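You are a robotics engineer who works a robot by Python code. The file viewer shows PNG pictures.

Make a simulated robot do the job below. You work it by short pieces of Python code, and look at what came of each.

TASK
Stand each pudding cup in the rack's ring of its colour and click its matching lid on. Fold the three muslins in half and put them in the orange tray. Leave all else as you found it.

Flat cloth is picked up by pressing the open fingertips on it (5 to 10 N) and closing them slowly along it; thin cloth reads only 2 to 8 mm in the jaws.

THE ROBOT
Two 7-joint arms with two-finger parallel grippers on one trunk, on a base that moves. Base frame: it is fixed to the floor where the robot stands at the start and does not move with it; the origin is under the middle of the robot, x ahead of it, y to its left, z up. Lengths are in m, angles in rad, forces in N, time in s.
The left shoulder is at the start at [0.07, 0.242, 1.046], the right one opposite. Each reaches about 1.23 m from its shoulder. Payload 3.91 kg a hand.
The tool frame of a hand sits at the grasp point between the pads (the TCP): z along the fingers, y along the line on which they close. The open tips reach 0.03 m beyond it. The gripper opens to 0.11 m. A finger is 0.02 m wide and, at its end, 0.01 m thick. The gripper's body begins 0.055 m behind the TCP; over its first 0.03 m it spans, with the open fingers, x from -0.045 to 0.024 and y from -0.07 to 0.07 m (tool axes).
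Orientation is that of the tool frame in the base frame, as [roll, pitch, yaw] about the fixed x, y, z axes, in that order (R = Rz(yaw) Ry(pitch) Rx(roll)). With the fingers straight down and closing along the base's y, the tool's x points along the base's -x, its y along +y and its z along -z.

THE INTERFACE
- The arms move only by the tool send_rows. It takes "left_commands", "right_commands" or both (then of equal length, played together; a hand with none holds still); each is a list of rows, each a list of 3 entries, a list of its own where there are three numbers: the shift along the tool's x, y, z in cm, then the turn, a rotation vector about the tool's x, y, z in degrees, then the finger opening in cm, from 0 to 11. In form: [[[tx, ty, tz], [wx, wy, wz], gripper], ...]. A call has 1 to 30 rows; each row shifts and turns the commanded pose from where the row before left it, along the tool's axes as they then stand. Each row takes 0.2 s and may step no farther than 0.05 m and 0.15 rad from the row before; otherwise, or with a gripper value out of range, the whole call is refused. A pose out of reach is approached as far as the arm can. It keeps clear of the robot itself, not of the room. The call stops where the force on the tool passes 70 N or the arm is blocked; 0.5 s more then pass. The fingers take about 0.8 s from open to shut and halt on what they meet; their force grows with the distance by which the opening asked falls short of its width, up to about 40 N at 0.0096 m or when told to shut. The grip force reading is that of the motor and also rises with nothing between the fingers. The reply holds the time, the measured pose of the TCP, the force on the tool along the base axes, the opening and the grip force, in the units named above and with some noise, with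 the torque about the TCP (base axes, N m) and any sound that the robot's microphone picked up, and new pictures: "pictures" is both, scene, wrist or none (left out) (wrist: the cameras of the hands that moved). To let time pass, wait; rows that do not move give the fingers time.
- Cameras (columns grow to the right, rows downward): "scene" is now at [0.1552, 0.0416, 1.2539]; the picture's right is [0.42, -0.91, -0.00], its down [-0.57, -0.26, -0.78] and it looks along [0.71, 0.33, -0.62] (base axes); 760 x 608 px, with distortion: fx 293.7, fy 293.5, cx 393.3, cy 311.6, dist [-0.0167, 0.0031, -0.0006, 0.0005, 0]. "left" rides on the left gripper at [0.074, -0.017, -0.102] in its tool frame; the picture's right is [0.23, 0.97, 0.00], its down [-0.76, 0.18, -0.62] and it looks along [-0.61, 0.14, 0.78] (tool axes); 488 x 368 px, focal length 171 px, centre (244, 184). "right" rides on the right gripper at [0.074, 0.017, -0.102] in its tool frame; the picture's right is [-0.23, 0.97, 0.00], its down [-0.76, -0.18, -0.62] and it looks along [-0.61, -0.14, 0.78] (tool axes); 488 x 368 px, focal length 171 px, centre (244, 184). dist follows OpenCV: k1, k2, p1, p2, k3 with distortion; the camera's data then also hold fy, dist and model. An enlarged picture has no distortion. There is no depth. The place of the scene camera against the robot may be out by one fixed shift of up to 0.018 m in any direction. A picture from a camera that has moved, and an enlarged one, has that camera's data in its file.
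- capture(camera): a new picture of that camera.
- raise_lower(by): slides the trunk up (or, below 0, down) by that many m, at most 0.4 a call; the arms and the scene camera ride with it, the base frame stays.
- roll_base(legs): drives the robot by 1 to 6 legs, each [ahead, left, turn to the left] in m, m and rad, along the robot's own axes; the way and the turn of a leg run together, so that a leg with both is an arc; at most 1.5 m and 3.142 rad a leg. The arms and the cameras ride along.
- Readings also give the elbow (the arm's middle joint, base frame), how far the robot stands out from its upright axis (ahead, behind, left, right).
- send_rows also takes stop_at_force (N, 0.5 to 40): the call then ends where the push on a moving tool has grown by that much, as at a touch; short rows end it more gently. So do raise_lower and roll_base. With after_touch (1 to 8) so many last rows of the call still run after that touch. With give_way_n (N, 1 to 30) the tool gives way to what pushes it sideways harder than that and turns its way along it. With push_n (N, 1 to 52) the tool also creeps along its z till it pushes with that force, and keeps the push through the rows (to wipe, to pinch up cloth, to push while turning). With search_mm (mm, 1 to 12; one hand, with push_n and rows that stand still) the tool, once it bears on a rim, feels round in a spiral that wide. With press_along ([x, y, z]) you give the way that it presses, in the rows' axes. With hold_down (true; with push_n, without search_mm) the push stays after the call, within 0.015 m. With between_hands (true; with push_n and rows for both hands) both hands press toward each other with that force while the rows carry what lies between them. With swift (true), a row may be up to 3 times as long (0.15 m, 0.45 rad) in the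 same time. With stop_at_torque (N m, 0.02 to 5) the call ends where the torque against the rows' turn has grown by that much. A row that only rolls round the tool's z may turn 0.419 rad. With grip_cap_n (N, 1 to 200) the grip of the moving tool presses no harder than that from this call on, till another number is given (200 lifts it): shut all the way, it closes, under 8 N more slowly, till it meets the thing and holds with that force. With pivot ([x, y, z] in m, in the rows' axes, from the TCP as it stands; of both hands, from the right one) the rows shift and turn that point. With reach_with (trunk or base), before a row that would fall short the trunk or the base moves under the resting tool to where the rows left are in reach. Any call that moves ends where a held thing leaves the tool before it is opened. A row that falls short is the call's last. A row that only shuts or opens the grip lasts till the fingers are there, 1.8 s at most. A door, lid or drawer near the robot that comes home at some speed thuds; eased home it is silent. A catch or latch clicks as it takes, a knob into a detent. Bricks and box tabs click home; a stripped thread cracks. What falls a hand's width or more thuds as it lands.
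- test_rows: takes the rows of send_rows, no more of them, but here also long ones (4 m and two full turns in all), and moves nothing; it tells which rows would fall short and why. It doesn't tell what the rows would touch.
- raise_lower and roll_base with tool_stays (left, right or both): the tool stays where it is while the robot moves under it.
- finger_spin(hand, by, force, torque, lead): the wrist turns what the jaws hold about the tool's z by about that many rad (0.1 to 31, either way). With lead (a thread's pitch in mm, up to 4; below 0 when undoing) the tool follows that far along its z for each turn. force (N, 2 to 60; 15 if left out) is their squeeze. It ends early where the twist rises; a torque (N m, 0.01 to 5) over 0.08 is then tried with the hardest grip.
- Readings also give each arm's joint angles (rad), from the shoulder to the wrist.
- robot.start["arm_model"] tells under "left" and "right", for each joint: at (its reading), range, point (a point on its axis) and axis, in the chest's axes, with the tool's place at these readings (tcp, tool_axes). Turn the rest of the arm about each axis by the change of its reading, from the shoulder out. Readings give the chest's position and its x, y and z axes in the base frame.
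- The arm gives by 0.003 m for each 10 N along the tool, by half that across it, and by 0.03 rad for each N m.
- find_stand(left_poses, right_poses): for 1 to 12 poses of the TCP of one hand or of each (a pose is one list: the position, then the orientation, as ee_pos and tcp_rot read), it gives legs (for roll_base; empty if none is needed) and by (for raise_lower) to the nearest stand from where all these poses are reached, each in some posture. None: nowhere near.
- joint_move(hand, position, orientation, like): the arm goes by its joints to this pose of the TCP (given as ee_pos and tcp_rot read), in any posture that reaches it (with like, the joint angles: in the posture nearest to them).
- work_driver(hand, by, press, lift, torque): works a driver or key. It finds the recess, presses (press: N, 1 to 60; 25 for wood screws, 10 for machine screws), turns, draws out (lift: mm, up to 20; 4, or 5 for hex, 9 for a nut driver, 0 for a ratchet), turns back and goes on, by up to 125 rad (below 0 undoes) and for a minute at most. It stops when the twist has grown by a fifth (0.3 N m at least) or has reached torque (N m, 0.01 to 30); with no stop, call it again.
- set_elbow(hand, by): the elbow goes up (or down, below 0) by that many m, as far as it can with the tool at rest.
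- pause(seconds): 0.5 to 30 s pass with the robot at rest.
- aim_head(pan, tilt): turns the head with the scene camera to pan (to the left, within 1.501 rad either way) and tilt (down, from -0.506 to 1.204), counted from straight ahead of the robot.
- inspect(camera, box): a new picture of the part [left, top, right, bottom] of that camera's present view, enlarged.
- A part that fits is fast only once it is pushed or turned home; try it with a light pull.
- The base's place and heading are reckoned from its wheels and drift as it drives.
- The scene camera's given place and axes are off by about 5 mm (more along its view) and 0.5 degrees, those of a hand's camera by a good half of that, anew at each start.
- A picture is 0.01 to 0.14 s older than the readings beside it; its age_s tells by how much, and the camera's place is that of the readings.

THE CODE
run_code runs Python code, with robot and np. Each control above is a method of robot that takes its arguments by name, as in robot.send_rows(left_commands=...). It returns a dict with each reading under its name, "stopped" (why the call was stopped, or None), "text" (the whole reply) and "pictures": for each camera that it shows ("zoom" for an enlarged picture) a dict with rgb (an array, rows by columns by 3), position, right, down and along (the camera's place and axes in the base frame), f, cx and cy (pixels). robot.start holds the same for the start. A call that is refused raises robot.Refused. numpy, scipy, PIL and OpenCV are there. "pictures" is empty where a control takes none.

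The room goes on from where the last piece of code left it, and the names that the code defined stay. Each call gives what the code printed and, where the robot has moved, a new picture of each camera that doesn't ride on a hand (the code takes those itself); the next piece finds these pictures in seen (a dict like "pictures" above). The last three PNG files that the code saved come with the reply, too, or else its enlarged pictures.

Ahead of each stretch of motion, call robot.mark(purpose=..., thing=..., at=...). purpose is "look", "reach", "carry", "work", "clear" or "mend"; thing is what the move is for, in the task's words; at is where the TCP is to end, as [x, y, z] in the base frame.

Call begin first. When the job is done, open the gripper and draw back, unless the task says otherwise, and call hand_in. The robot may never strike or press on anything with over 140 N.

Request:
begin()

```text
The code runs in /workdir/runs/start0.
clock: 0.0
left_ee_pos: [0.3062, 0.5725, 0.9832]
left_tcp_rot: [3.14, -0.002, 3.14]
left_ft_force: [0.0, 0.0, 0.0]
left_ft_torque: [0.0, 0.0, 0.0]
left_grip_width: 0.11
left_gripper_force: 0.2
left_joint angles: [1.833, -0.208, 1.395, 2.456, -1.902, -1.52, -2.264]
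left_elbow: [0.587, 0.167, 1.192]
right_ee_pos: [0.7143, -0.1939, 1.0394]
right_tcp_rot: [3.14, -0.002, -3.142]
right_ft_force: [0.0, 0.0, 0.0]
right_ft_torque: [0.0, 0.0, 0.0]
right_grip_width: 0.11
right_gripper_force: 0.0
right_joint angles: [1.847, 0.827, -1.55, 1.908, -1.326, 1.716, -2.042]
right_elbow: [0.448, -0.615, 1.154]
trunk travel left (down, up): [-0.491, 0.449]
robot x, y, heading: [0.0002, 0.003, -0.001]
stands out: [0.77, 0.27, 0.64, 0.7]
chest position: [0.0095, -0.0012, 1.0456]
chest axes: [[1.0, -0.0001, -0.0091], [0.0002, 1.0, 0.0012], [0.0091, -0.0012, 1.0]]
head pan, tilt: [0.431, 0.667]
at 0 s; pictures: scene
```

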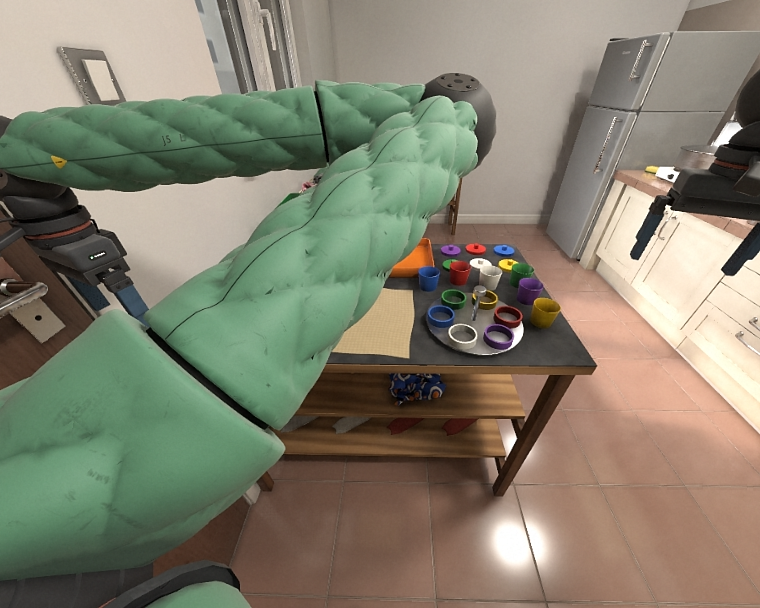

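```python
from PIL import Image
import json
def save(p,name,scale=1):
    im=Image.fromarray(np.asarray(p['rgb']).astype(np.uint8))
    if scale!=1: im=im.resize((int(im.width*scale),int(im.height*scale)),Image.LANCZOS)
    im.save(name)
print(robot.start.keys())
print(robot.start['arm_model'])
s0=robot.start['pictures']['scene']
print({k:v for k,v in s0.items() if k!='rgb'})
z=robot.inspect(camera='scene',box=[320,210,620,390])
print(z['text'])
z0=z['pictures']['zoom']
print({k:v for k,v in z0.items() if k!='rgb'}, z0['rgb'].shape)
save(z0,'z0.png')
l=robot.capture(camera='left'); r=robot.capture(camera='right')
save(l['pictures']['left'],'l.png',2); save(r['pictures']['right'],'r.png',2)
print(l['text'])
```

```text
dict_keys(['stopped', 'text', 'clock', 'left_ee_pos', 'left_tcp_rot', 'left_ft_force', 'left_ft_torque', 'left_grip_width', 'left_gripper_force', 'left_joint angles', 'left_elbow', 'right_ee_pos', 'right_tcp_rot', 'right_ft_force', 'right_ft_torque', 'right_grip_width', 'right_gripper_force', 'right_joint angles', 'right_elbow', 'trunk travel left (down, up)', 'robot x, y, heading', 'stands out', 'chest position', 'chest axes', 'head pan, tilt', 'pictures', 'arm_model'])
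{'left': {'at': [1.8326, -0.20769, 1.39487, 2.45638, -1.90328, -1.51983, -2.26299], 'range': [[-1.15192, 2.96706], [-0.40143, 2.56563], [-2.56563, 2.56563], [0.03491, 2.51327], [-2.86234, 2.86234], [-2.00713, 2.00713], [-3.00197, 3.00197]], 'point': [[0.0605, 0.1571, 0.0011], [0.0605, 0.2437, 0.001], [0.2134, 0.2103, 0.0435], [0.5759, 0.1682, 0.151], [0.5007, 0.3139, 0.1535], [0.2849, 0.5751, 0.1323], [0.2858, 0.575, 0.0773]], 'axis': [[0.0, -1.0, 0.0012], [-0.2677, 0.0011, 0.9635], [-0.9428, 0.2058, -0.2622], [-0.2983, -0.1701, 0.9392], [0.6358, -0.7693, 0.0626], [0.7702, 0.6377, 0.0126], [-0.0173, 0.001, 0.9999]], 'slides': [False, False, False, False, False, False, False], 'tcp': [0.2882, 0.5749, -0.0577], 'tool_axes': [[-0.9999, 0.0007, -0.0173], [0.0008, 1.0, -0.001], [0.0173, -0.001, -0.9999]]}, 'right': {'at': [1.84603, 0.82694, -1.54933, 1.9073, -1.32628, 1.71514, -2.04151], 'range': [[-1.15192, 2.96706], [-0.40143, 2.56563], [-2.56563, 2.56563], [0.03491, 2.51327], [-2.86234, 2.86234], [-2.00713, 2.00713], [-3.00197, 3.00197]], 'point': [[0.0605, -0.1546, 0.0015], [0.0605, -0.2413, 0.0016], [0.1659, -0.3606, 0.0325], [0.4379, -0.614, 0.1131], [0.5406, -0.4905, 0.1466], [0.6921, -0.1911, 0.1977], [0.693, -0.1912, 0.1427]], 'axis': [[0.0, -1.0, 0.0012], [0.2805, -0.0011, -0.9599], [0.6499, -0.7357, 0.1908], [-0.2955, -0.0134, 0.9552], [0.4463, 0.8822, 0.1504], [-0.8911, 0.4535, -0.0159], [0.0171, -0.0013, -0.9999]], 'slides': [False, False, False, False, False, False, False], 'tcp': [0.6953, -0.1913, 0.0077], 'tool_axes': [[-0.9999, -0.0001, -0.0171], [0.0, 1.0, -0.0013], [0.0171, -0.0013, -0.9999]]}}
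{'position': array([0.1552, 0.0416, 1.2539]), 'right': array([ 0.4172, -0.9088, -0.0049]), 'down': array([-0.5686, -0.2568, -0.7815]), 'along': array([ 0.709 ,  0.3288, -0.6238]), 'f': 293.7, 'cx': 393.3, 'cy': 311.6, 'fy': 293.5, 'dist': array([-0.0167,  0.0031, -0.0006,  0.0005,  0.    ]), 'model': 'radial', 'age_s': 0.051}
2.51 times; it has an f, cx and cy of its own
{'position': array([0.1552, 0.0416, 1.2539]), 'right': array([ 0.4172, -0.9088, -0.0049]), 'down': array([-0.5686, -0.2568, -0.7815]), 'along': array([ 0.709 ,  0.3288, -0.6238]), 'f': 738.4, 'cx': 184.7, 'cy': 332.4, 'age_s': 0.051} (607, 760, 3)
taken
at 0 s; pictures: z0.png, l.png, r.png
```

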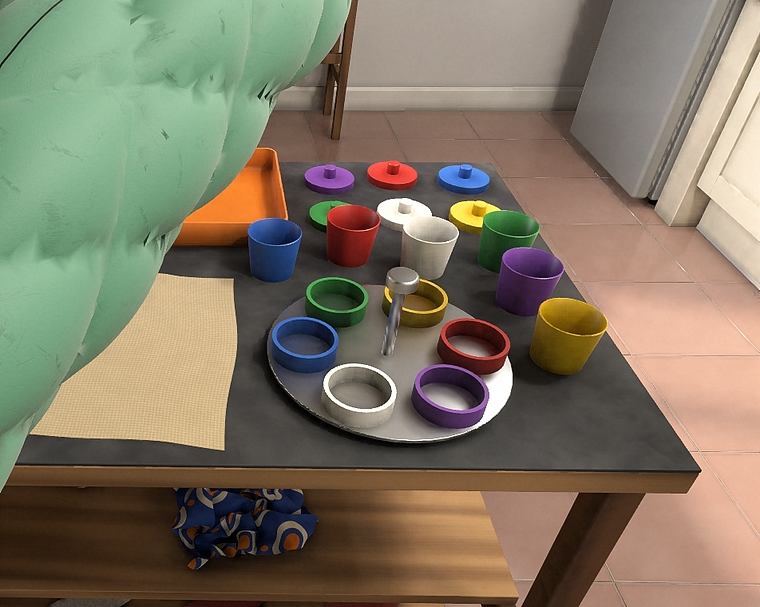

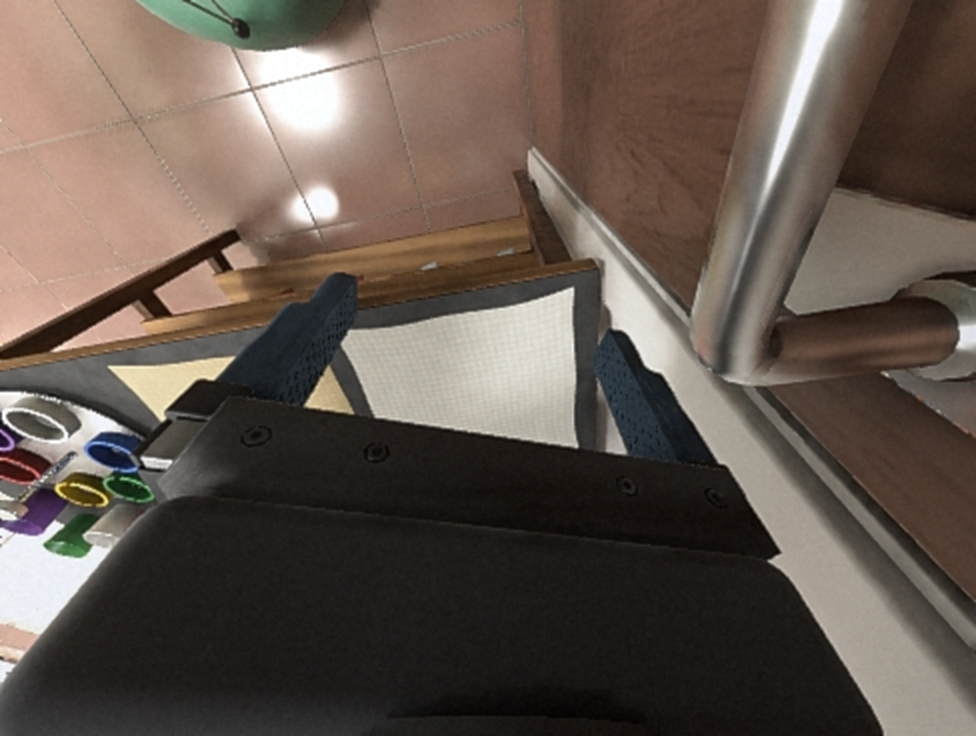

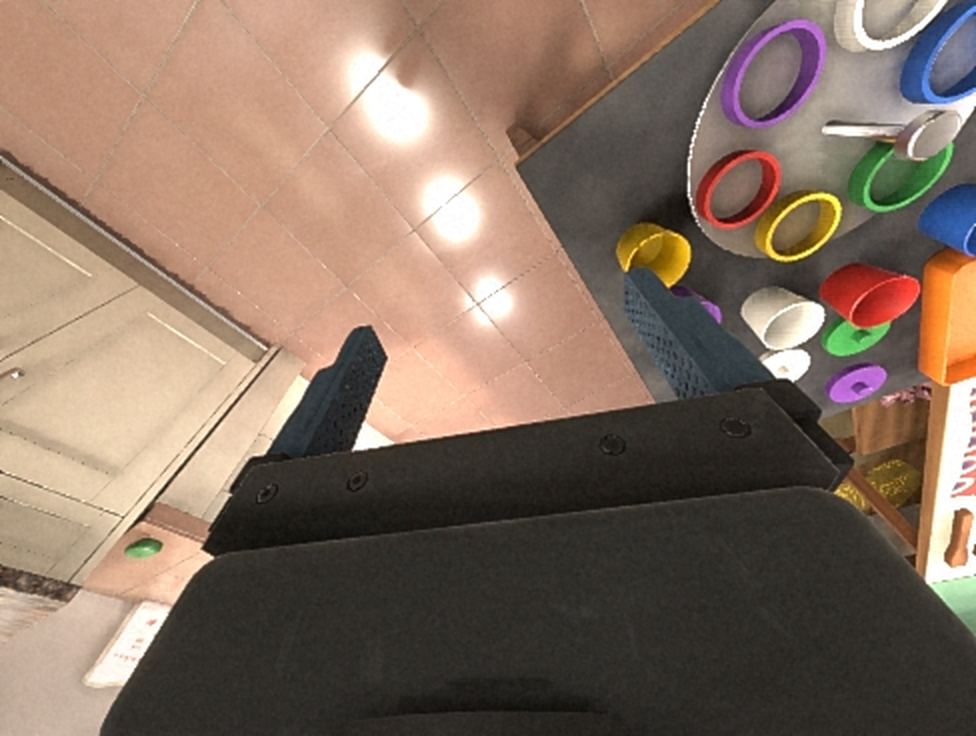

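```python
import cv2
from scipy.spatial.transform import Rotation as Rot
np.set_printoptions(precision=4,suppress=True,linewidth=150)
def ray(p,u,v):
    fy=p.get('fy',p['f'])
    if p.get('dist') is not None:
        K=np.array([[p['f'],0,p['cx']],[0,fy,p['cy']],[0,0,1.]])
        x,y=cv2.undistortPoints(np.array([[[u,v]]],float),K,np.array(p['dist'],float))[0,0]
    else:
        x,y=(u-p['cx'])/p['f'],(v-p['cy'])/fy
    d=np.array(p['right'])*x+np.array(p['down'])*y+np.array(p['along'])
    return np.array(p['position'],float),d/np.linalg.norm(d)
def onz(p,u,v,z):
    o,d=ray(p,u,v); return o+d*(z-o[2])/d[2]
def proj(p,P):
    P=np.atleast_2d(P)-np.array(p['position'])
    A=np.array([p['right'],p['down'],p['along']])
    c=P@np.linalg.inv(A)
    x,y=c[:,0]/c[:,2],c[:,1]/c[:,2]
    if p.get('dist') is not None:
        k1,k2,p1,p2,k3=p['dist']; r2=x*x+y*y; k=1+k1*r2+k2*r2*r2+k3*r2**3
        x,y=x*k+2*p1*x*y+p2*(r2+2*x*x), y*k+p1*(r2+2*y*y)+2*p2*x*y
    return np.c_[x*p['f']+p['cx'],y*p.get('fy',p['f'])+p['cy']]
def tri(*obs):
    A=np.zeros((3,3));b=np.zeros(3);rs=[]
    for p,u,v in obs:
        o,d=ray(p,u,v);M=np.eye(3)-np.outer(d,d);A+=M;b+=M@o;rs.append((o,M))
    X=np.linalg.solve(A,b)
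    return X,[round(float(np.linalg.norm(M@(X-o))),4) for o,M in rs]
L0=l['pictures']['left'];R0=r['pictures']['right']
print({k:v for k,v in R0.items() if k!='rgb'})
print('table corner',tri((z0,700,472),(R0,518/2,164/2)))
print('purple ring',tri((z0,451,388),(R0,777/2,73/2)))
print('red ring',tri((z0,474,339),(R0,742/2,189/2)))
print('yel ring',tri((z0,416,296),(R0,803/2,226/2)))
print('knob',tri((z0,403,274),(R0,940/2,133/2)))
print('white cup',tri((z0,430,228),(R0,794/2,322/2)))
print('purple lid',tri((z0,330,167),(R0,860/2,385/2)))
print('yellow muslin corner',tri((z0,224,450),(L0,108/2,366/2)))
for c,b in [('right',[300,0,488,230]),('left',[0,80,330,300]),('left',[240,0,488,260])]:
    q=robot.inspect(camera=c,box=b)['pictures']['zoom']; save(q,f'i_{c}{b[0]}.png')
    globals()[f'i_{c}{b[0]}']=q
```

```text
{'position': array([ 0.6408, -0.1764,  1.1421]), 'right': array([0.2293, 0.9733, 0.0007]), 'down': array([ 0.7614, -0.1798,  0.6228]), 'along': array([ 0.6064, -0.1423, -0.7824]), 'f': 171.4, 'cx': 244.0, 'cy': 184.0, 'age_s': 0.022}
table corner (array([ 0.6913, -0.1657,  0.7909]), [0.005, 0.005])
purple ring (array([0.6766, 0.0297, 0.8166]), [0.0003, 0.0003])
red ring (array([0.7519, 0.0209, 0.8182]), [0.0005, 0.0005])
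yel ring (array([0.7983, 0.0829, 0.8177]), [0.0013, 0.0013])
knob (array([0.7236, 0.0928, 0.8871]), [0.0018, 0.0018])
white cup (array([0.8917, 0.0897, 0.8411]), [0.0042, 0.0042])
purple lid (array([1.053 , 0.2418, 0.8054]), [0.0087, 0.0087])
yellow muslin corner (array([0.5602, 0.1929, 0.7821]), [0.001, 0.001])
at 0 s; pictures: i_right300.png, i_left0.png, i_left240.png
```

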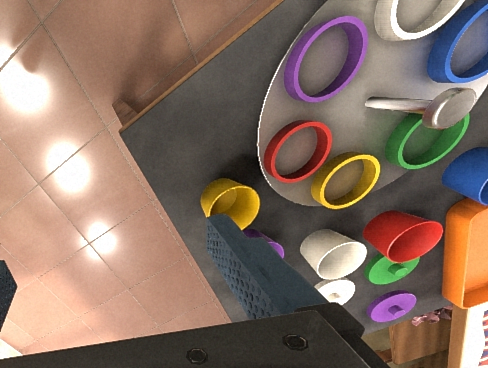

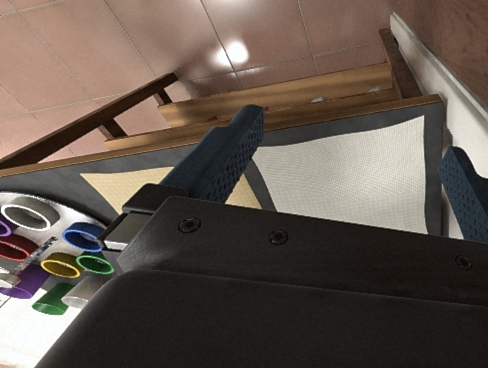

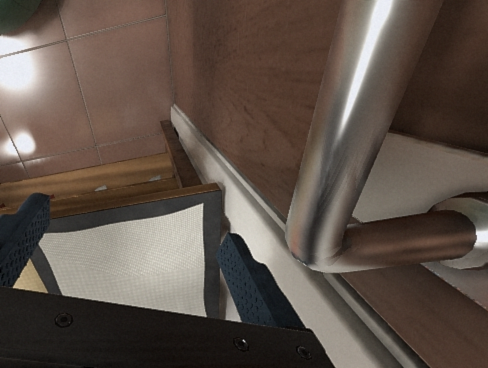

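```python
ZT=0.782
for n,p,u,v in [('corner R',z0,700,472),('edge',z0,20,466),('far R',z0,492,163),('far',z0,285,162),('corner L',L0,598/2,262/2),('edgeL',L0,0,370/2),('leftedge',L0,593/2,450/2),
  ('white m FL',L0,574/2,289/2),('white m FR',L0,340/2,333/2),('yel FR',z0,224,450),('yel BR',z0,234,279),('tray FR',z0,287,243)]:
    print(n,onz(p,u,v,ZT))
print('wall foot',onz(L0,530/2,148/2,0.08),onz(L0,527/2,20/2,0.0))
def ortho(p,x0,x1,y0,y1,z,res=0.002):
    xs=np.arange(x1,x0,-res);ys=np.arange(y1,y0,-res)
    X,Y=np.meshgrid(xs,ys,indexing='ij')
    P=np.c_[X.ravel(),Y.ravel(),np.full(X.size,z)]
    uv=proj(p,P)
    behind=((P-np.array(p['position']))@np.array(p['along']))<0.02
    uv[behind]=-10
    uv=uv.reshape(X.shape+(2,)).astype(np.float32)
    return cv2.remap(np.asarray(p['rgb']).astype(np.uint8),uv[...,0],uv[...,1],cv2.INTER_CUBIC)
ims=[ortho(p,0.1,1.3,-0.3,1.1,ZT,0.0025) for p in (s0,L0)]
Image.fromarray(np.hstack(ims)).save('o.png')
q=robot.inspect(camera='scene',box=[0,150,260,420])['pictures']['zoom'];save(q,'z1.png')
q=robot.inspect(camera='scene',box=[180,0,480,240])['pictures']['zoom'];save(q,'z2.png')
```

```text
corner R [ 0.6988 -0.1739  0.782 ]
edge [0.4721 0.3412 0.782 ]
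far R [1.2258 0.0516 0.782 ]
far [1.1082 0.3228 0.782 ]
corner L [0.3261 0.6802 0.782 ]
edgeL [0.5957 0.0699 0.782 ]
leftedge [0.5791 0.7867 0.782 ]
white m FL [0.356  0.6689 0.782 ]
white m FR [0.4577 0.4485 0.782 ]
yel FR [0.5591 0.1926 0.782 ]
yel BR [0.802 0.28  0.782]
tray FR [0.8994 0.25   0.782 ]
wall foot [0.3096 0.6813 0.08  ] [0.085  0.6123 0.    ]
at 0 s; pictures: o.png, z1.png, z2.png
```

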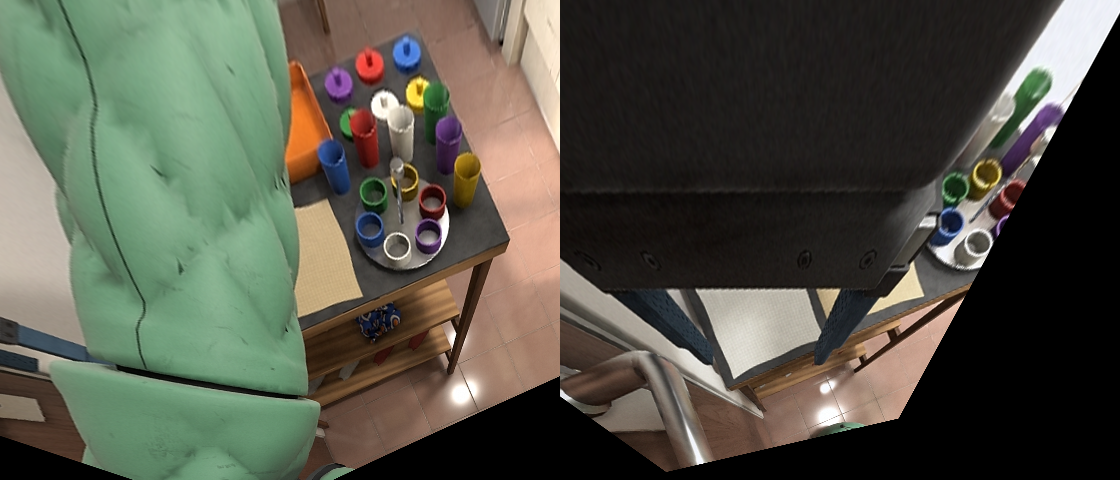

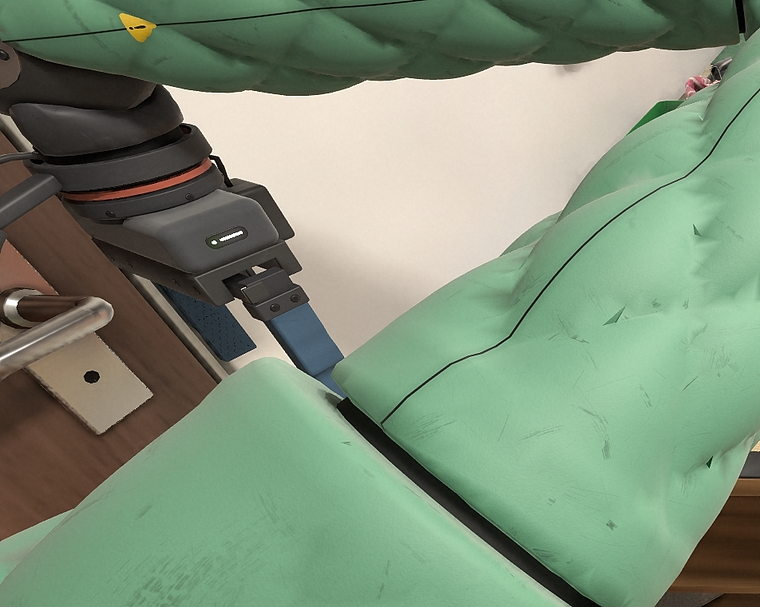

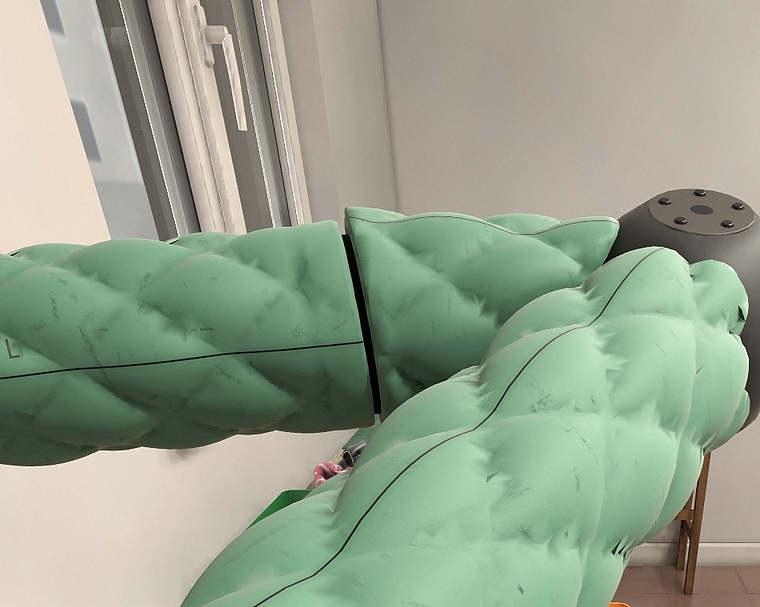

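```python
TH=np.arctan2(0.373,0.854); C0=np.array([0.699,-0.174,0]); EU=np.array([np.cos(TH),np.sin(TH),0]); EV=np.array([-np.sin(TH),np.cos(TH),0]); EZ=np.array([0,0,1.])
RT=np.c_[EU,EV,EZ]
def toT(P): return (np.asarray(P)-C0)@RT
def toB(P): return np.asarray(P)@RT.T+C0
z1=robot.inspect(camera='scene',box=[0,150,260,420])['pictures']['zoom']
X,e=tri((z1,100,312),(L0,735/2,345/2));print('handle corner',X,e,toT(X))
X,e=tri((z1,18,308),(L0,960/2,328/2));print('handle root',X,e,toT(X))
AM=robot.start['arm_model']
def fk(h,q,chest=None):
    m=AM[h];R=np.eye(3);t=np.zeros(3);pts=[];axs=[]
    for i in range(7):
        p=np.array(m['point'][i]);a=np.array(m['axis'][i]);a=a/np.linalg.norm(a)
        pts.append(R@p+t);axs.append(R@a)
        Ri=Rot.from_rotvec(a*(q[i]-m['at'][i])).as_matrix()
        t=t+R@(p-Ri@p);R=R@Ri
    tcp=R@np.array(m['tcp'])+t;Rt=R@np.array(m['tool_axes']).T
    pts=np.array(pts);axs=np.array(axs)
    if chest is not None:
        cp,cR=chest; pts=pts@cR.T+cp;tcp=cR@tcp+cp;Rt=cR@Rt;axs=axs@cR.T
    return tcp,Rt,pts,axs
def chest_of(r): return np.array(r['chest position']),np.array(r['chest axes']).T
st=robot.start
for h in ('left','right'):
    tcp,Rt,pts,ax=fk(h,st[h+'_joint angles'],chest_of(st));print(h,tcp,Rot.from_matrix(Rt).as_euler('xyz'));print(toT(pts))
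    print('zero',fk(h,np.zeros(7))[0],fk(h,np.zeros(7))[1]);print(fk(h,np.zeros(7))[2]);print(fk(h,np.zeros(7))[3])
print(toT([0,0,0]))
t=robot.test_rows(left_commands=[[[-25,-15,-10],[0,0,0],11]]);print(t)
t=robot.test_rows(right_commands=[[[-40,27,23],[0,0,0],11]]);print(t)
```

```text
handle corner [0.2507 0.5984 1.0424] [0.0026, 0.0026] [-0.1017  0.8873  1.0424]
handle root [0.2322 0.6049 1.0571] [0.0075, 0.0075] [-0.116   0.9006  1.0571]
left [0.2978 0.5739 0.9861] [3.1406 0.0096 3.139 ]
[[-0.4443  0.5541  1.0463]
 [-0.4097  0.6334  1.0463]
 [-0.2826  0.5414  1.0875]
 [ 0.0334  0.3571  1.1918]
 [ 0.023   0.5207  1.1951]
 [-0.0701  0.8466  1.1761]
 [-0.0696  0.8464  1.1211]]
zero [ 0.0719  0.2424 -1.229 ] [[-1.      0.      0.0089]
 [-0.0001  1.     -0.0011]
 [-0.0089 -0.0011 -1.    ]]
[[ 0.0605  0.1571  0.0011]
 [ 0.0605  0.2437  0.001 ]
 [ 0.062   0.2435 -0.1612]
 [ 0.1026  0.2431 -0.5394]
 [ 0.067   0.2429 -0.6995]
 [ 0.0702  0.2425 -1.039 ]
 [ 0.0707  0.2425 -1.094 ]]
[[ 0.     -1.      0.0012]
 [ 1.     -0.      0.0092]
 [-0.0092  0.0011  1.    ]
 [ 0.     -1.      0.0011]
 [-0.0091  0.0011  1.    ]
 [ 0.0001 -1.      0.001 ]
 [-0.0089  0.0011  1.    ]]
right [ 0.7044 -0.1927  1.0469] [-3.1402  0.0078 -3.1407]
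[[-0.5692  0.2684  1.0464]
 [-0.6039  0.189   1.0464]
 [-0.5548  0.0373  1.0763]
 [-0.4065 -0.3041  1.1543]
 [-0.2627 -0.2321  1.187 ]
 [-0.0037 -0.0185  1.237 ]
 [-0.0034 -0.0188  1.182 ]]
zero [ 0.0716 -0.2427 -1.2283] [[-1.     -0.0001  0.0092]
 [-0.0001  1.     -0.0013]
 [-0.0092 -0.0013 -1.    ]]
[[ 0.0605 -0.1546  0.0015]
 [ 0.0605 -0.2413  0.0016]
 [ 0.0619 -0.2415 -0.1606]
 [ 0.1025 -0.242  -0.5388]
 [ 0.0668 -0.2422 -0.6989]
 [ 0.0699 -0.2425 -1.0383]
 [ 0.0704 -0.2426 -1.0933]]
[[ 0.     -1.      0.0012]
 [-1.      0.     -0.0091]
 [ 0.0091 -0.0013 -1.    ]
 [ 0.     -1.      0.0012]
 [ 0.0092 -0.0012 -1.    ]
 [ 0.     -1.      0.0012]
 [ 0.0092 -0.0013 -1.    ]]
[-0.5709  0.4392  0.    ]
{'stopped': None, 'text': 'every row is in reach', 'every row is in reach': '', 'pictures': {}}
{'stopped': None, 'text': 'right hand would fall short: row 1 (row 1: the arm is stretched; short by 0.056 m and 0.0 rad; no clear posture reaches the last pose from here; it does with the base 0.2 m ahead and 0.0 to the left; with reach_with the robot looks for a place from which the rows are in reach)', 'right hand would fall short': 'row 1 (row 1: the arm is stretched; short by 0.056 m and 0.0 rad; no clear posture reaches the last pose from here; it does with the base 0.2 m ahead and 0.0 to the left; with reach_with the robot looks for a place from which the rows are in reach)', 'pictures': {}}
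at 0 s; pictures: scene, 010_zoom.png
```

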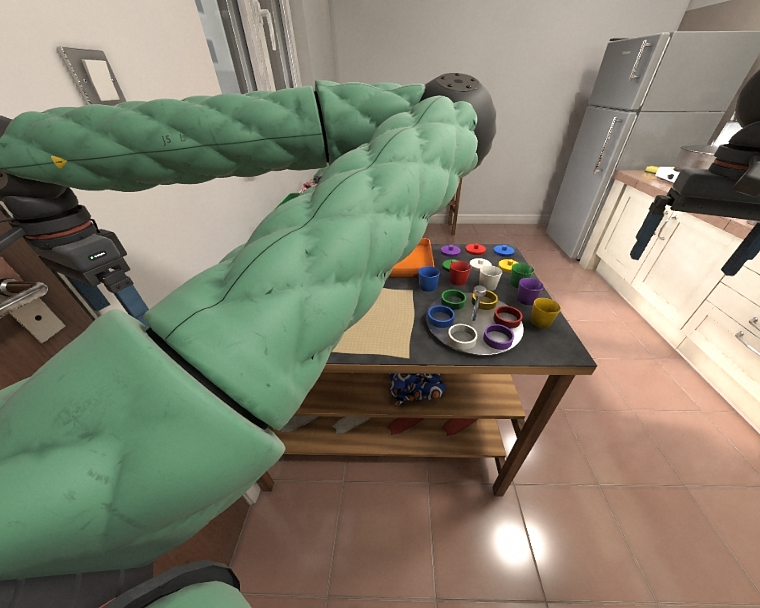

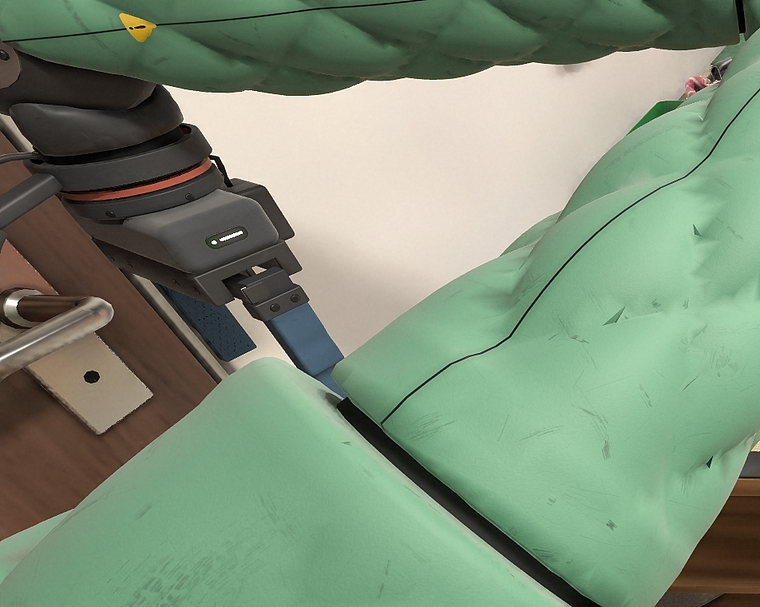

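```python
from scipy.optimize import least_squares
def Rdown(psi):
    # fingers down; psi = heading (base) toward which the hand camera looks
    return Rot.from_euler('z',psi).as_matrix()@np.diag([-1.,1,-1])
def ik(h,P,R,chest,q0,wq=0.003,elbow=None):
    rg=np.array(AM[h]['range']);q0=np.clip(q0,rg[:,0]+1e-3,rg[:,1]-1e-3)
    def f(q):
        t,Rt,pts,_=fk(h,q,chest)
        e=np.r_[t-P,0.3*Rot.from_matrix(Rt@R.T).as_rotvec(),wq*(q-q0)]
        if elbow is not None: e=np.r_[e,0.02*(pts[3]-elbow)]
        return e
    s=least_squares(f,q0,bounds=(rg[:,0],rg[:,1]))
    return s.x,np.linalg.norm(s.fun[:6])
ch=chest_of(st);ch=(ch[0]+np.array([0.009,0,0.4]),ch[1])
qL=np.array(st['left_joint angles'])
for P,psi in [([0.45,0.33,1.05],0),([0.5,0.3,1.08],-0.3),([0.42,0.38,1.05],0)]:
    q,e=ik('left',np.array(P),Rdown(psi),ch,np.array([0,0.15,0,1.6,0,-1.6,0]))
    print(P,q,e)
    for s in np.linspace(0,1,7):
        t,Rt,pts,_=fk('left',qL+(q-qL)*s,ch)
        print('  ',round(s,2),'tcp',toT(t),'wrist',toT(pts[5]),'elbow',toT(pts[3]),'z',Rt[:,2])
```

```text
[0.45, 0.33, 1.05] [-0.0832  0.7667 -0.1497  2.4307  0.8341 -2.0071  0.7174] 0.00010518255749974949
   0.0 tcp [-0.0601  0.8424  1.3861] wrist [-0.0618  0.843   1.5761] elbow [0.0417 0.3535 1.5918] z [ 0.0096  0.0009 -1.    ]
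   0.17 tcp [-0.029   0.9373  1.43  ] wrist [-0.0786  0.8593  1.596 ] elbow [0.0987 0.4212 1.431 ] z [ 0.0752  0.4807 -0.8737]
   0.33 tcp [0.0233 0.9636 1.5236] wrist [-0.0688  0.8291  1.6212] elbow [0.0981 0.5115 1.2721] z [ 0.1611  0.8427 -0.5139]
   0.5 tcp [0.1133 0.8774 1.5776] wrist [-0.0306  0.759   1.6149] elbow [0.0458 0.6199 1.1401] z [ 0.4448  0.8739 -0.1964]
   0.67 tcp [0.1906 0.7174 1.4943] wrist [0.014  0.6707 1.5468] elbow [-0.0434  0.7389  1.0541] z [ 0.7535  0.5967 -0.2766]
   0.83 tcp [0.159  0.5846 1.2756] wrist [0.0271 0.595  1.412 ] elbow [-0.1491  0.8585  1.0245] z [ 0.6579  0.2272 -0.7182]
   1.0 tcp [-0.0264  0.5615  1.0499] wrist [-0.0266  0.5615  1.24  ] elbow [-0.2491  0.9683  1.0513] z [ 0.0002 -0.0001 -1.0001]
[0.5, 0.3, 1.08] [ 0.1619  0.8189 -0.3414  2.374   0.9426 -2.0071  0.556 ] 0.00010538220088755848
   0.0 tcp [-0.0601  0.8424  1.3861] wrist [-0.0618  0.843   1.5761] elbow [0.0417 0.3535 1.5918] z [ 0.0096  0.0009 -1.    ]
   0.17 tcp [-0.0238  0.9422  1.4559] wrist [-0.0843  0.861   1.6167] elbow [0.1005 0.4251 1.4542] z [ 0.1206  0.5191 -0.8463]
   0.33 tcp [0.0295 0.9586 1.5789] wrist [-0.0773  0.8242  1.6603] elbow [0.1119 0.5139 1.3161] z [ 0.2324  0.8733 -0.4285]
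   0.5 tcp [0.1204 0.8469 1.6527] wrist [-0.0367  0.741   1.6674] elbow [0.0796 0.6166 1.1966] z [ 0.535   0.8414 -0.0778]
   0.67 tcp [0.2022 0.661  1.5687] wrist [0.0169 0.6372 1.6039] elbow [0.0136 0.7277 1.1116] z [ 0.8433  0.5045 -0.1858]
   0.83 tcp [0.1796 0.5211 1.3311] wrist [0.0447 0.5497 1.4618] elbow [-0.0716  0.8402  1.071 ] z [ 0.7106  0.1459 -0.6885]
   1.0 tcp [0.0074 0.514  1.0799] wrist [0.0072 0.5141 1.27  ] elbow [-0.159   0.9457  1.0785] z [ 0.0002 -0.0001 -1.0001]
[0.42, 0.38, 1.05] [-0.2506  0.7393  0.0623  2.4556  0.827  -2.0071  0.5742] 9.104738084133317e-05
   0.0 tcp [-0.0601  0.8424  1.3861] wrist [-0.0618  0.843   1.5761] elbow [0.0417 0.3535 1.5918] z [ 0.0096  0.0009 -1.    ]
   0.17 tcp [-0.0316  0.9354  1.4077] wrist [-0.0743  0.861   1.5773] elbow [0.0973 0.4197 1.4147] z [ 0.0489  0.4489 -0.8923]
   0.33 tcp [0.0162 0.9735 1.4786] wrist [-0.0654  0.8412  1.5879] elbow [0.0869 0.5128 1.2421] z [ 0.1151  0.8101 -0.5749]
   0.5 tcp [0.1    0.9125 1.5213] wrist [-0.0325  0.7874  1.5754] elbow [0.0188 0.6273 1.1038] z [ 0.3758  0.8821 -0.2845]
   0.67 tcp [0.1729 0.7782 1.4465] wrist [0.0058 0.716  1.5122] elbow [-0.0878  0.7533  1.0218] z [ 0.6751  0.6517 -0.3462]
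   0.83 tcp [0.1435 0.6553 1.2515] wrist [0.016  0.6518 1.3924] elbow [-0.2069  0.8785  1.0057] z [ 0.6074  0.2849 -0.7416]
   1.0 tcp [-0.0339  0.6194  1.0499] wrist [-0.0341  0.6193  1.24  ] elbow [-0.3123  0.9904  1.0515] z [ 0.0002 -0.     -1.0001]
at 0 s; pictures: none, as the robot has not moved
```

```python
def show(r):
    for k in ['clock','stopped','left_ee_pos','left_tcp_rot','left_ft_force','left_grip_width','left_joint angles','left_elbow','right_ee_pos','right_tcp_rot','right_ft_force','right_grip_width','right_joint angles','right_elbow','robot x, y, heading','chest position','trunk travel left (down, up)']:
        if k in r: print(k,r[k])
robot.mark(purpose='look',thing='the table with the cups and muslins',at=[0.306,0.5725,1.383])
r=robot.raise_lower(by=0.4,tool_stays='right');print(r['text']);last=r
L1=robot.capture(camera='left')['pictures']['left']
def saver(p,name,scale=2):
    im=Image.fromarray(np.asarray(p['rgb']).astype(np.uint8)[::-1,::-1]);im=im.resize((int(im.width*scale),int(im.height*scale)),Image.LANCZOS);im.save(name)
saver(L1,'l.png')
```

```text
clock: 6.4
left_ee_pos: [0.3066, 0.5712, 1.3825]
left_tcp_rot: [3.14, -0.002, 3.141]
left_ft_force: [0.1, 0.0, -0.2]
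left_ft_torque: [-0.01, 0.01, 0.0]
left_grip_width: 0.11
left_gripper_force: 0.0
left_joint angles: [1.834, -0.206, 1.393, 2.463, -1.906, -1.517, -2.271]
left_elbow: [0.587, 0.168, 1.592]
right_ee_pos: [0.7147, -0.194, 1.0388]
right_tcp_rot: [3.14, -0.002, -3.142]
right_ft_force: [0.1, -0.1, 0.0]
right_ft_torque: [0.0, 0.01, 0.0]
right_grip_width: 0.11
right_gripper_force: 0.1
right_joint angles: [1.424, 0.808, -1.792, 1.892, -1.784, 1.292, -2.016]
right_elbow: [0.464, -0.609, 1.38]
trunk travel left (down, up): [-0.891, 0.049]
robot x, y, heading: [0.0002, 0.003, -0.001]
stands out: [0.78, 0.27, 0.64, 0.7]
chest position: [0.0135, -0.0017, 1.4453]
chest axes: [[1.0, -0.0001, -0.0093], [0.0001, 1.0, 0.0011], [0.0093, -0.0011, 1.0]]
head pan, tilt: [0.431, 0.667]
at 6 s; pictures: scene, l.png
```

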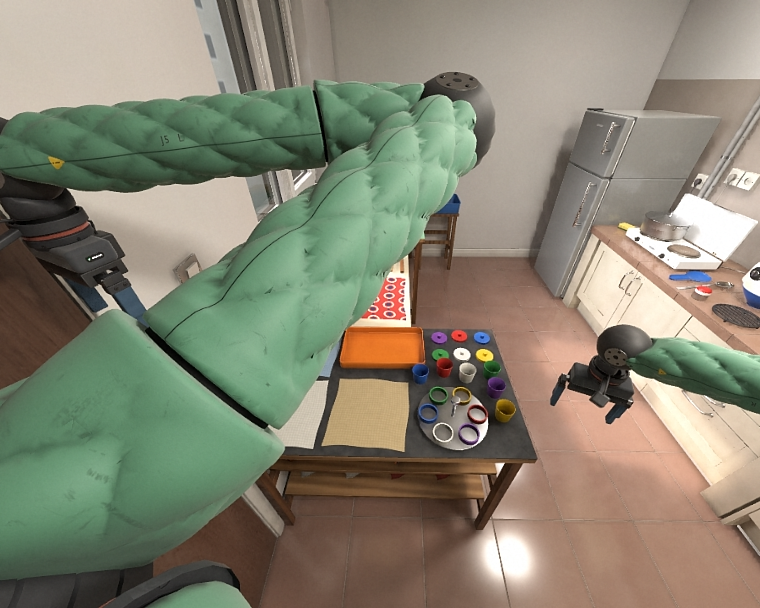

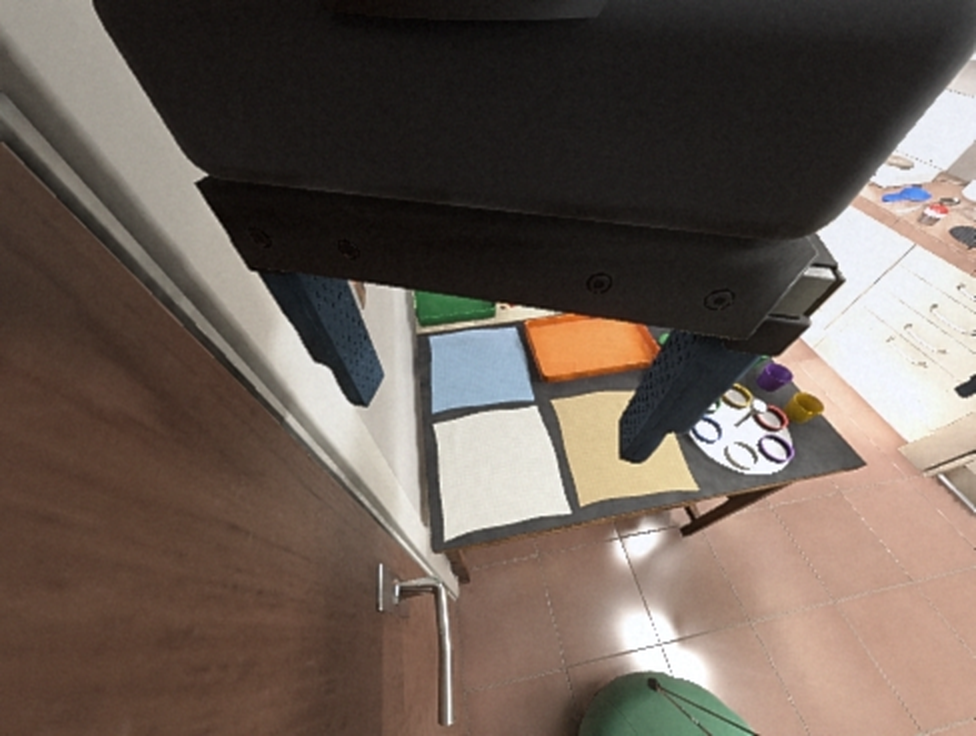

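```python
def orthoT(p,u0,u1,v0,v1,z,res=0.001,grid=0.05):
    us=np.arange(u1,u0,-res);vs=np.arange(v1,v0,-res)
    U,V=np.meshgrid(us,vs,indexing='ij')
    P=toB(np.c_[U.ravel(),V.ravel(),np.full(U.size,z)])
    uv=proj(p,P)
    uv[((P-np.array(p['position']))@np.array(p['along']))<0.02]=-10
    uv=uv.reshape(U.shape+(2,)).astype(np.float32)
    im=cv2.remap(np.asarray(p['rgb']).astype(np.uint8),uv[...,0],uv[...,1],cv2.INTER_CUBIC)
    if grid:
        for g in np.arange(np.ceil(u0/grid)*grid,u1,grid):
            y=int(round((u1-g)/res));cv2.putText(im,f'{g:.2f}',(0,y),0,0.35,(0,255,255),1)
            for h in np.arange(np.ceil(v0/grid)*grid,v1,grid):
                x=int(round((v1-h)/res));cv2.drawMarker(im,(x,y),(0,255,255),cv2.MARKER_CROSS,5,1)
        for h in np.arange(np.ceil(v0/grid)*grid,v1,grid):
            x=int(round((v1-h)/res));cv2.putText(im,f'{h:.2f}',(x-14,10),0,0.35,(0,255,255),1)
    return im
Lz=robot.inspect(camera='left',box=[110,80,310,230])['pictures']['zoom']
Sz=robot.inspect(camera='scene',box=[270,300,550,480])['pictures']['zoom']
Sc=robot.inspect(camera='scene',box=[395,320,545,460])['pictures']['zoom']
Image.fromarray(orthoT(Lz,-0.05,0.65,-0.03,1.02,ZT)).save('o1.png')
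Image.fromarray(orthoT(Sz,-0.05,0.65,-0.03,1.02,ZT)).save('o2.png')
save(Sc,'sc.png',1.5)
```

```text
at 6 s; pictures: o1.png, o2.png, sc.png
```

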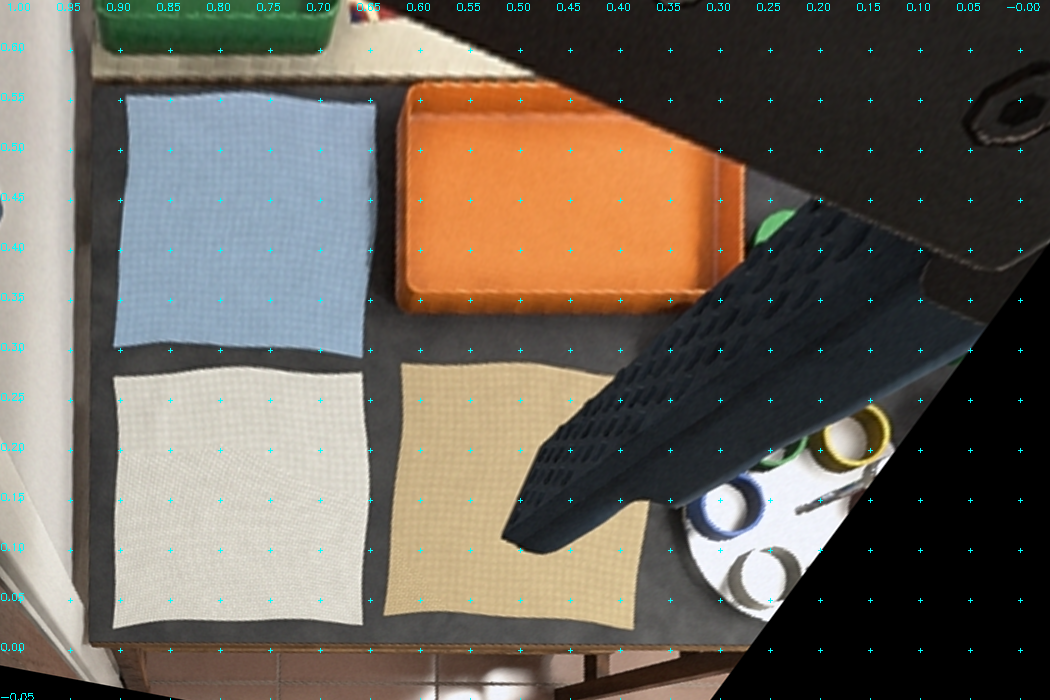

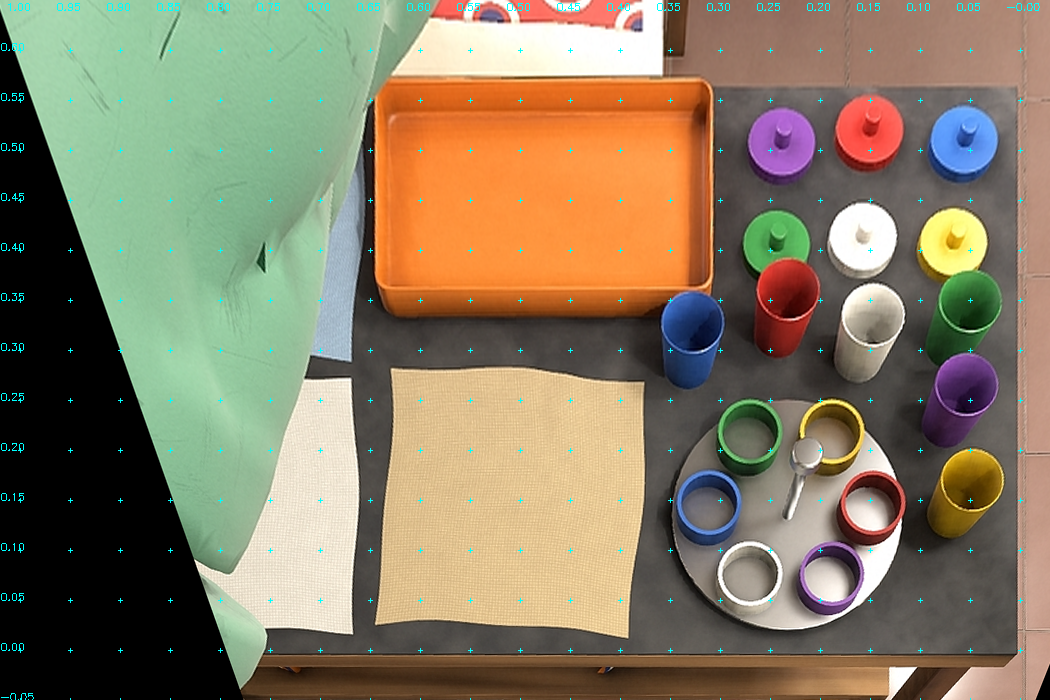

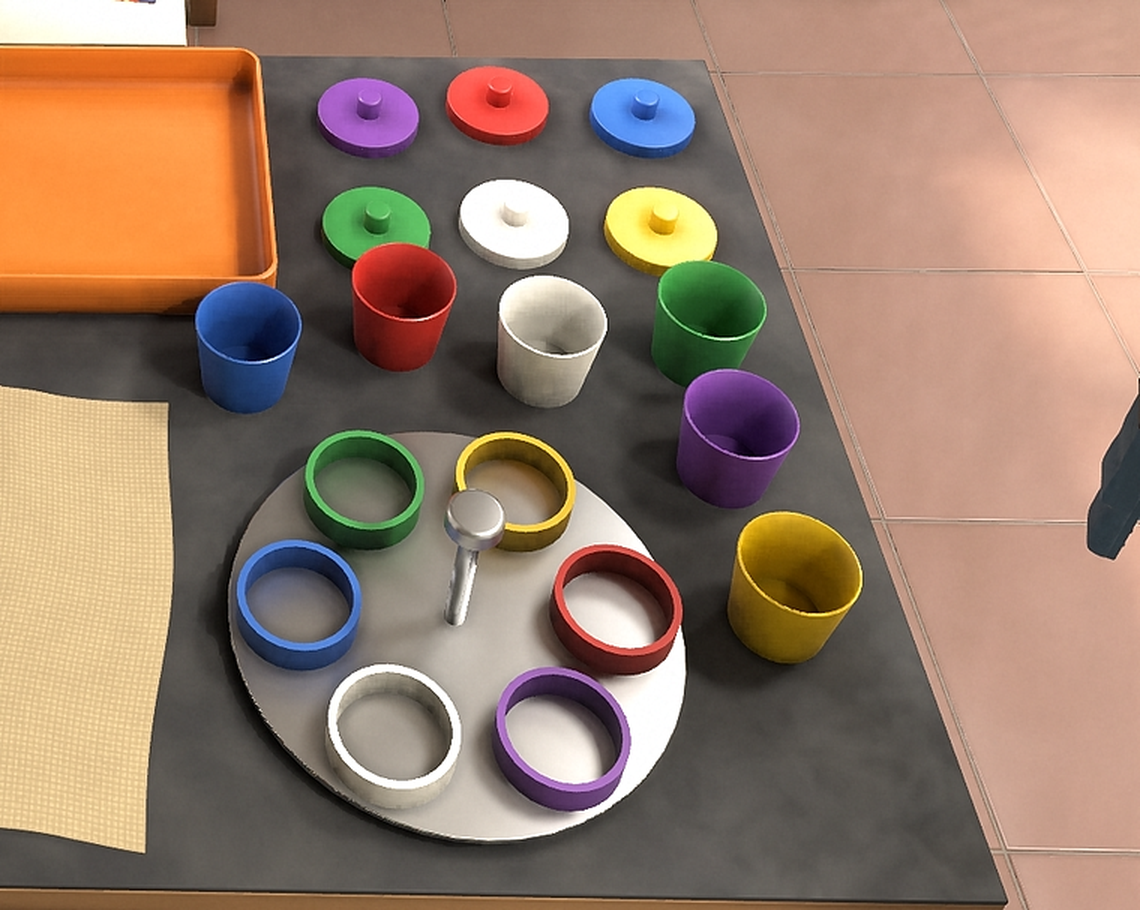

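```python
robot.mark(purpose='look',thing='the table with the cups and muslins',at=[0.306,0.571,1.383])
r=robot.aim_head(pan=0.0,tilt=1.05);last=r;S2=r['pictures']['scene'];print(S2['position'],S2['along'])
def pose(r,h): return np.array(r[h+'_ee_pos'],float),Rot.from_euler('xyz',r[h+'_tcp_rot']).as_matrix()
def jac(h,q,ch):
    t,Rt,pts,ax=fk(h,q,ch)
    return t,Rt,pts,np.vstack([np.cross(ax,t-pts).T,ax.T])
def simik(h,q,poses,ch,gain=0.0):
    out=[];rg=np.array(AM[h]['range']);q=np.array(q,float)
    for P,R in poses:
        for it in range(6):
            t,Rt,pts,J=jac(h,q,ch)
            e=np.r_[P-t,Rot.from_matrix(R@Rt.T).as_rotvec()]
            W=np.ones(7)
            for k in range(3):
                dq=W*(J.T@np.linalg.solve((J*W)@J.T+1e-5*np.eye(6),e))
                bad=((q+dq<rg[:,0]+0.03)&(dq<0))|((q+dq>rg[:,1]-0.03)&(dq>0))
                if not (bad&(W>0.5)).any():break
                W[bad]=1e-4
            q=np.clip(q+dq,rg[:,0],rg[:,1])
        t,Rt,pts,J=jac(h,q,ch);out.append((q.copy(),pts,np.linalg.norm(P-t)))
    return out
from scipy.spatial.transform import Slerp
def lin(P0,R0,P1,R1,n):
    sl=Slerp([0,1],Rot.from_matrix([R0,R1]))
    return [(P0+(P1-P0)*s,sl(s).as_matrix()) for s in np.linspace(0,1,n+1)[1:]]
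ch=chest_of(r);ch=(ch[0]+np.array([0.005,0,0]),ch[1])
P0,R0_=pose(r,'left')
for P1,psi in [([0.50,0.26,0.98],1.0),([0.50,0.26,0.98],0.0),([0.5,0.4,0.98],0.8)]:
    print(P1,psi)
    o=simik('left',r['left_joint angles'],lin(P0,R0_,np.array(P1),Rdown(psi),20),ch)
    for q,pts,e in o[3::4]: print(q,'elbow',pts[3],round(e,4))
```

```text
[ 0.1421 -0.0017  1.6184] [ 0.4876  0.0018 -0.8731]
[0.5, 0.26, 0.98] 1.0
[ 1.3512 -0.329   1.2705  2.5133 -1.6393 -1.8691 -1.9848] elbow [0.5921 0.1009 1.3427] 0.0131
[ 1.0287 -0.4014  1.186   2.5133 -1.3831 -2.0071 -1.5445] elbow [0.5242 0.0624 1.1941] 0.0491
[ 0.7227 -0.4014  1.0284  2.5133 -1.1298 -2.0071 -1.0261] elbow [0.4308 0.06   1.0759] 0.1327
[ 0.1758 -0.4014  0.5508  2.3946 -0.6546 -2.0071 -0.1471] elbow [0.1985 0.0486 0.9539] 0.0834
[-0.0102 -0.4014  0.3059  2.2656 -0.4655 -2.0071  0.4252] elbow [0.1092 0.041  0.9435] 0.0239
[0.5, 0.26, 0.98] 0.0
[ 1.3168 -0.3184  1.2448  2.5133 -1.6325 -1.9057 -2.1874] elbow [0.5898 0.1061 1.3256] 0.013
[ 1.0286 -0.4014  1.1859  2.5133 -1.3827 -2.0071 -1.9444] elbow [0.5241 0.0624 1.1941] 0.0491
[ 0.7223 -0.4014  1.0281  2.5133 -1.1294 -2.0071 -1.6258] elbow [0.4307 0.06   1.0758] 0.1326
[ 0.1755 -0.4014  0.5506  2.3947 -0.6543 -2.0071 -0.9468] elbow [0.1984 0.0486 0.9539] 0.0832
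[-0.0103 -0.4014  0.3059  2.2657 -0.4655 -2.0071 -0.5749] elbow [0.1092 0.041  0.9435] 0.0239
[0.5, 0.4, 0.98] 0.8
[ 1.6956 -0.3224  1.5359  2.5005 -1.7019 -1.5184 -2.018 ] elbow [0.5995 0.1058 1.5125] 0.0
[ 1.8972 -0.3709  1.9332  2.495  -1.5703 -1.1846 -1.7493] elbow [0.5727 0.0784 1.5991] 0.0
[ 1.9308 -0.3639  2.2035  2.4434 -1.4103 -0.9959 -1.5383] elbow [0.5698 0.0775 1.6072] 0.0
[ 1.8764 -0.3693  2.376   2.3514 -1.2677 -0.8855 -1.3315] elbow [0.577  0.0708 1.5749] 0.0
[ 1.8012 -0.3709  2.4993  2.2262 -1.1688 -0.7833 -1.1183] elbow [0.5844 0.0667 1.5339] 0.0
at 8 s; pictures: scene
```

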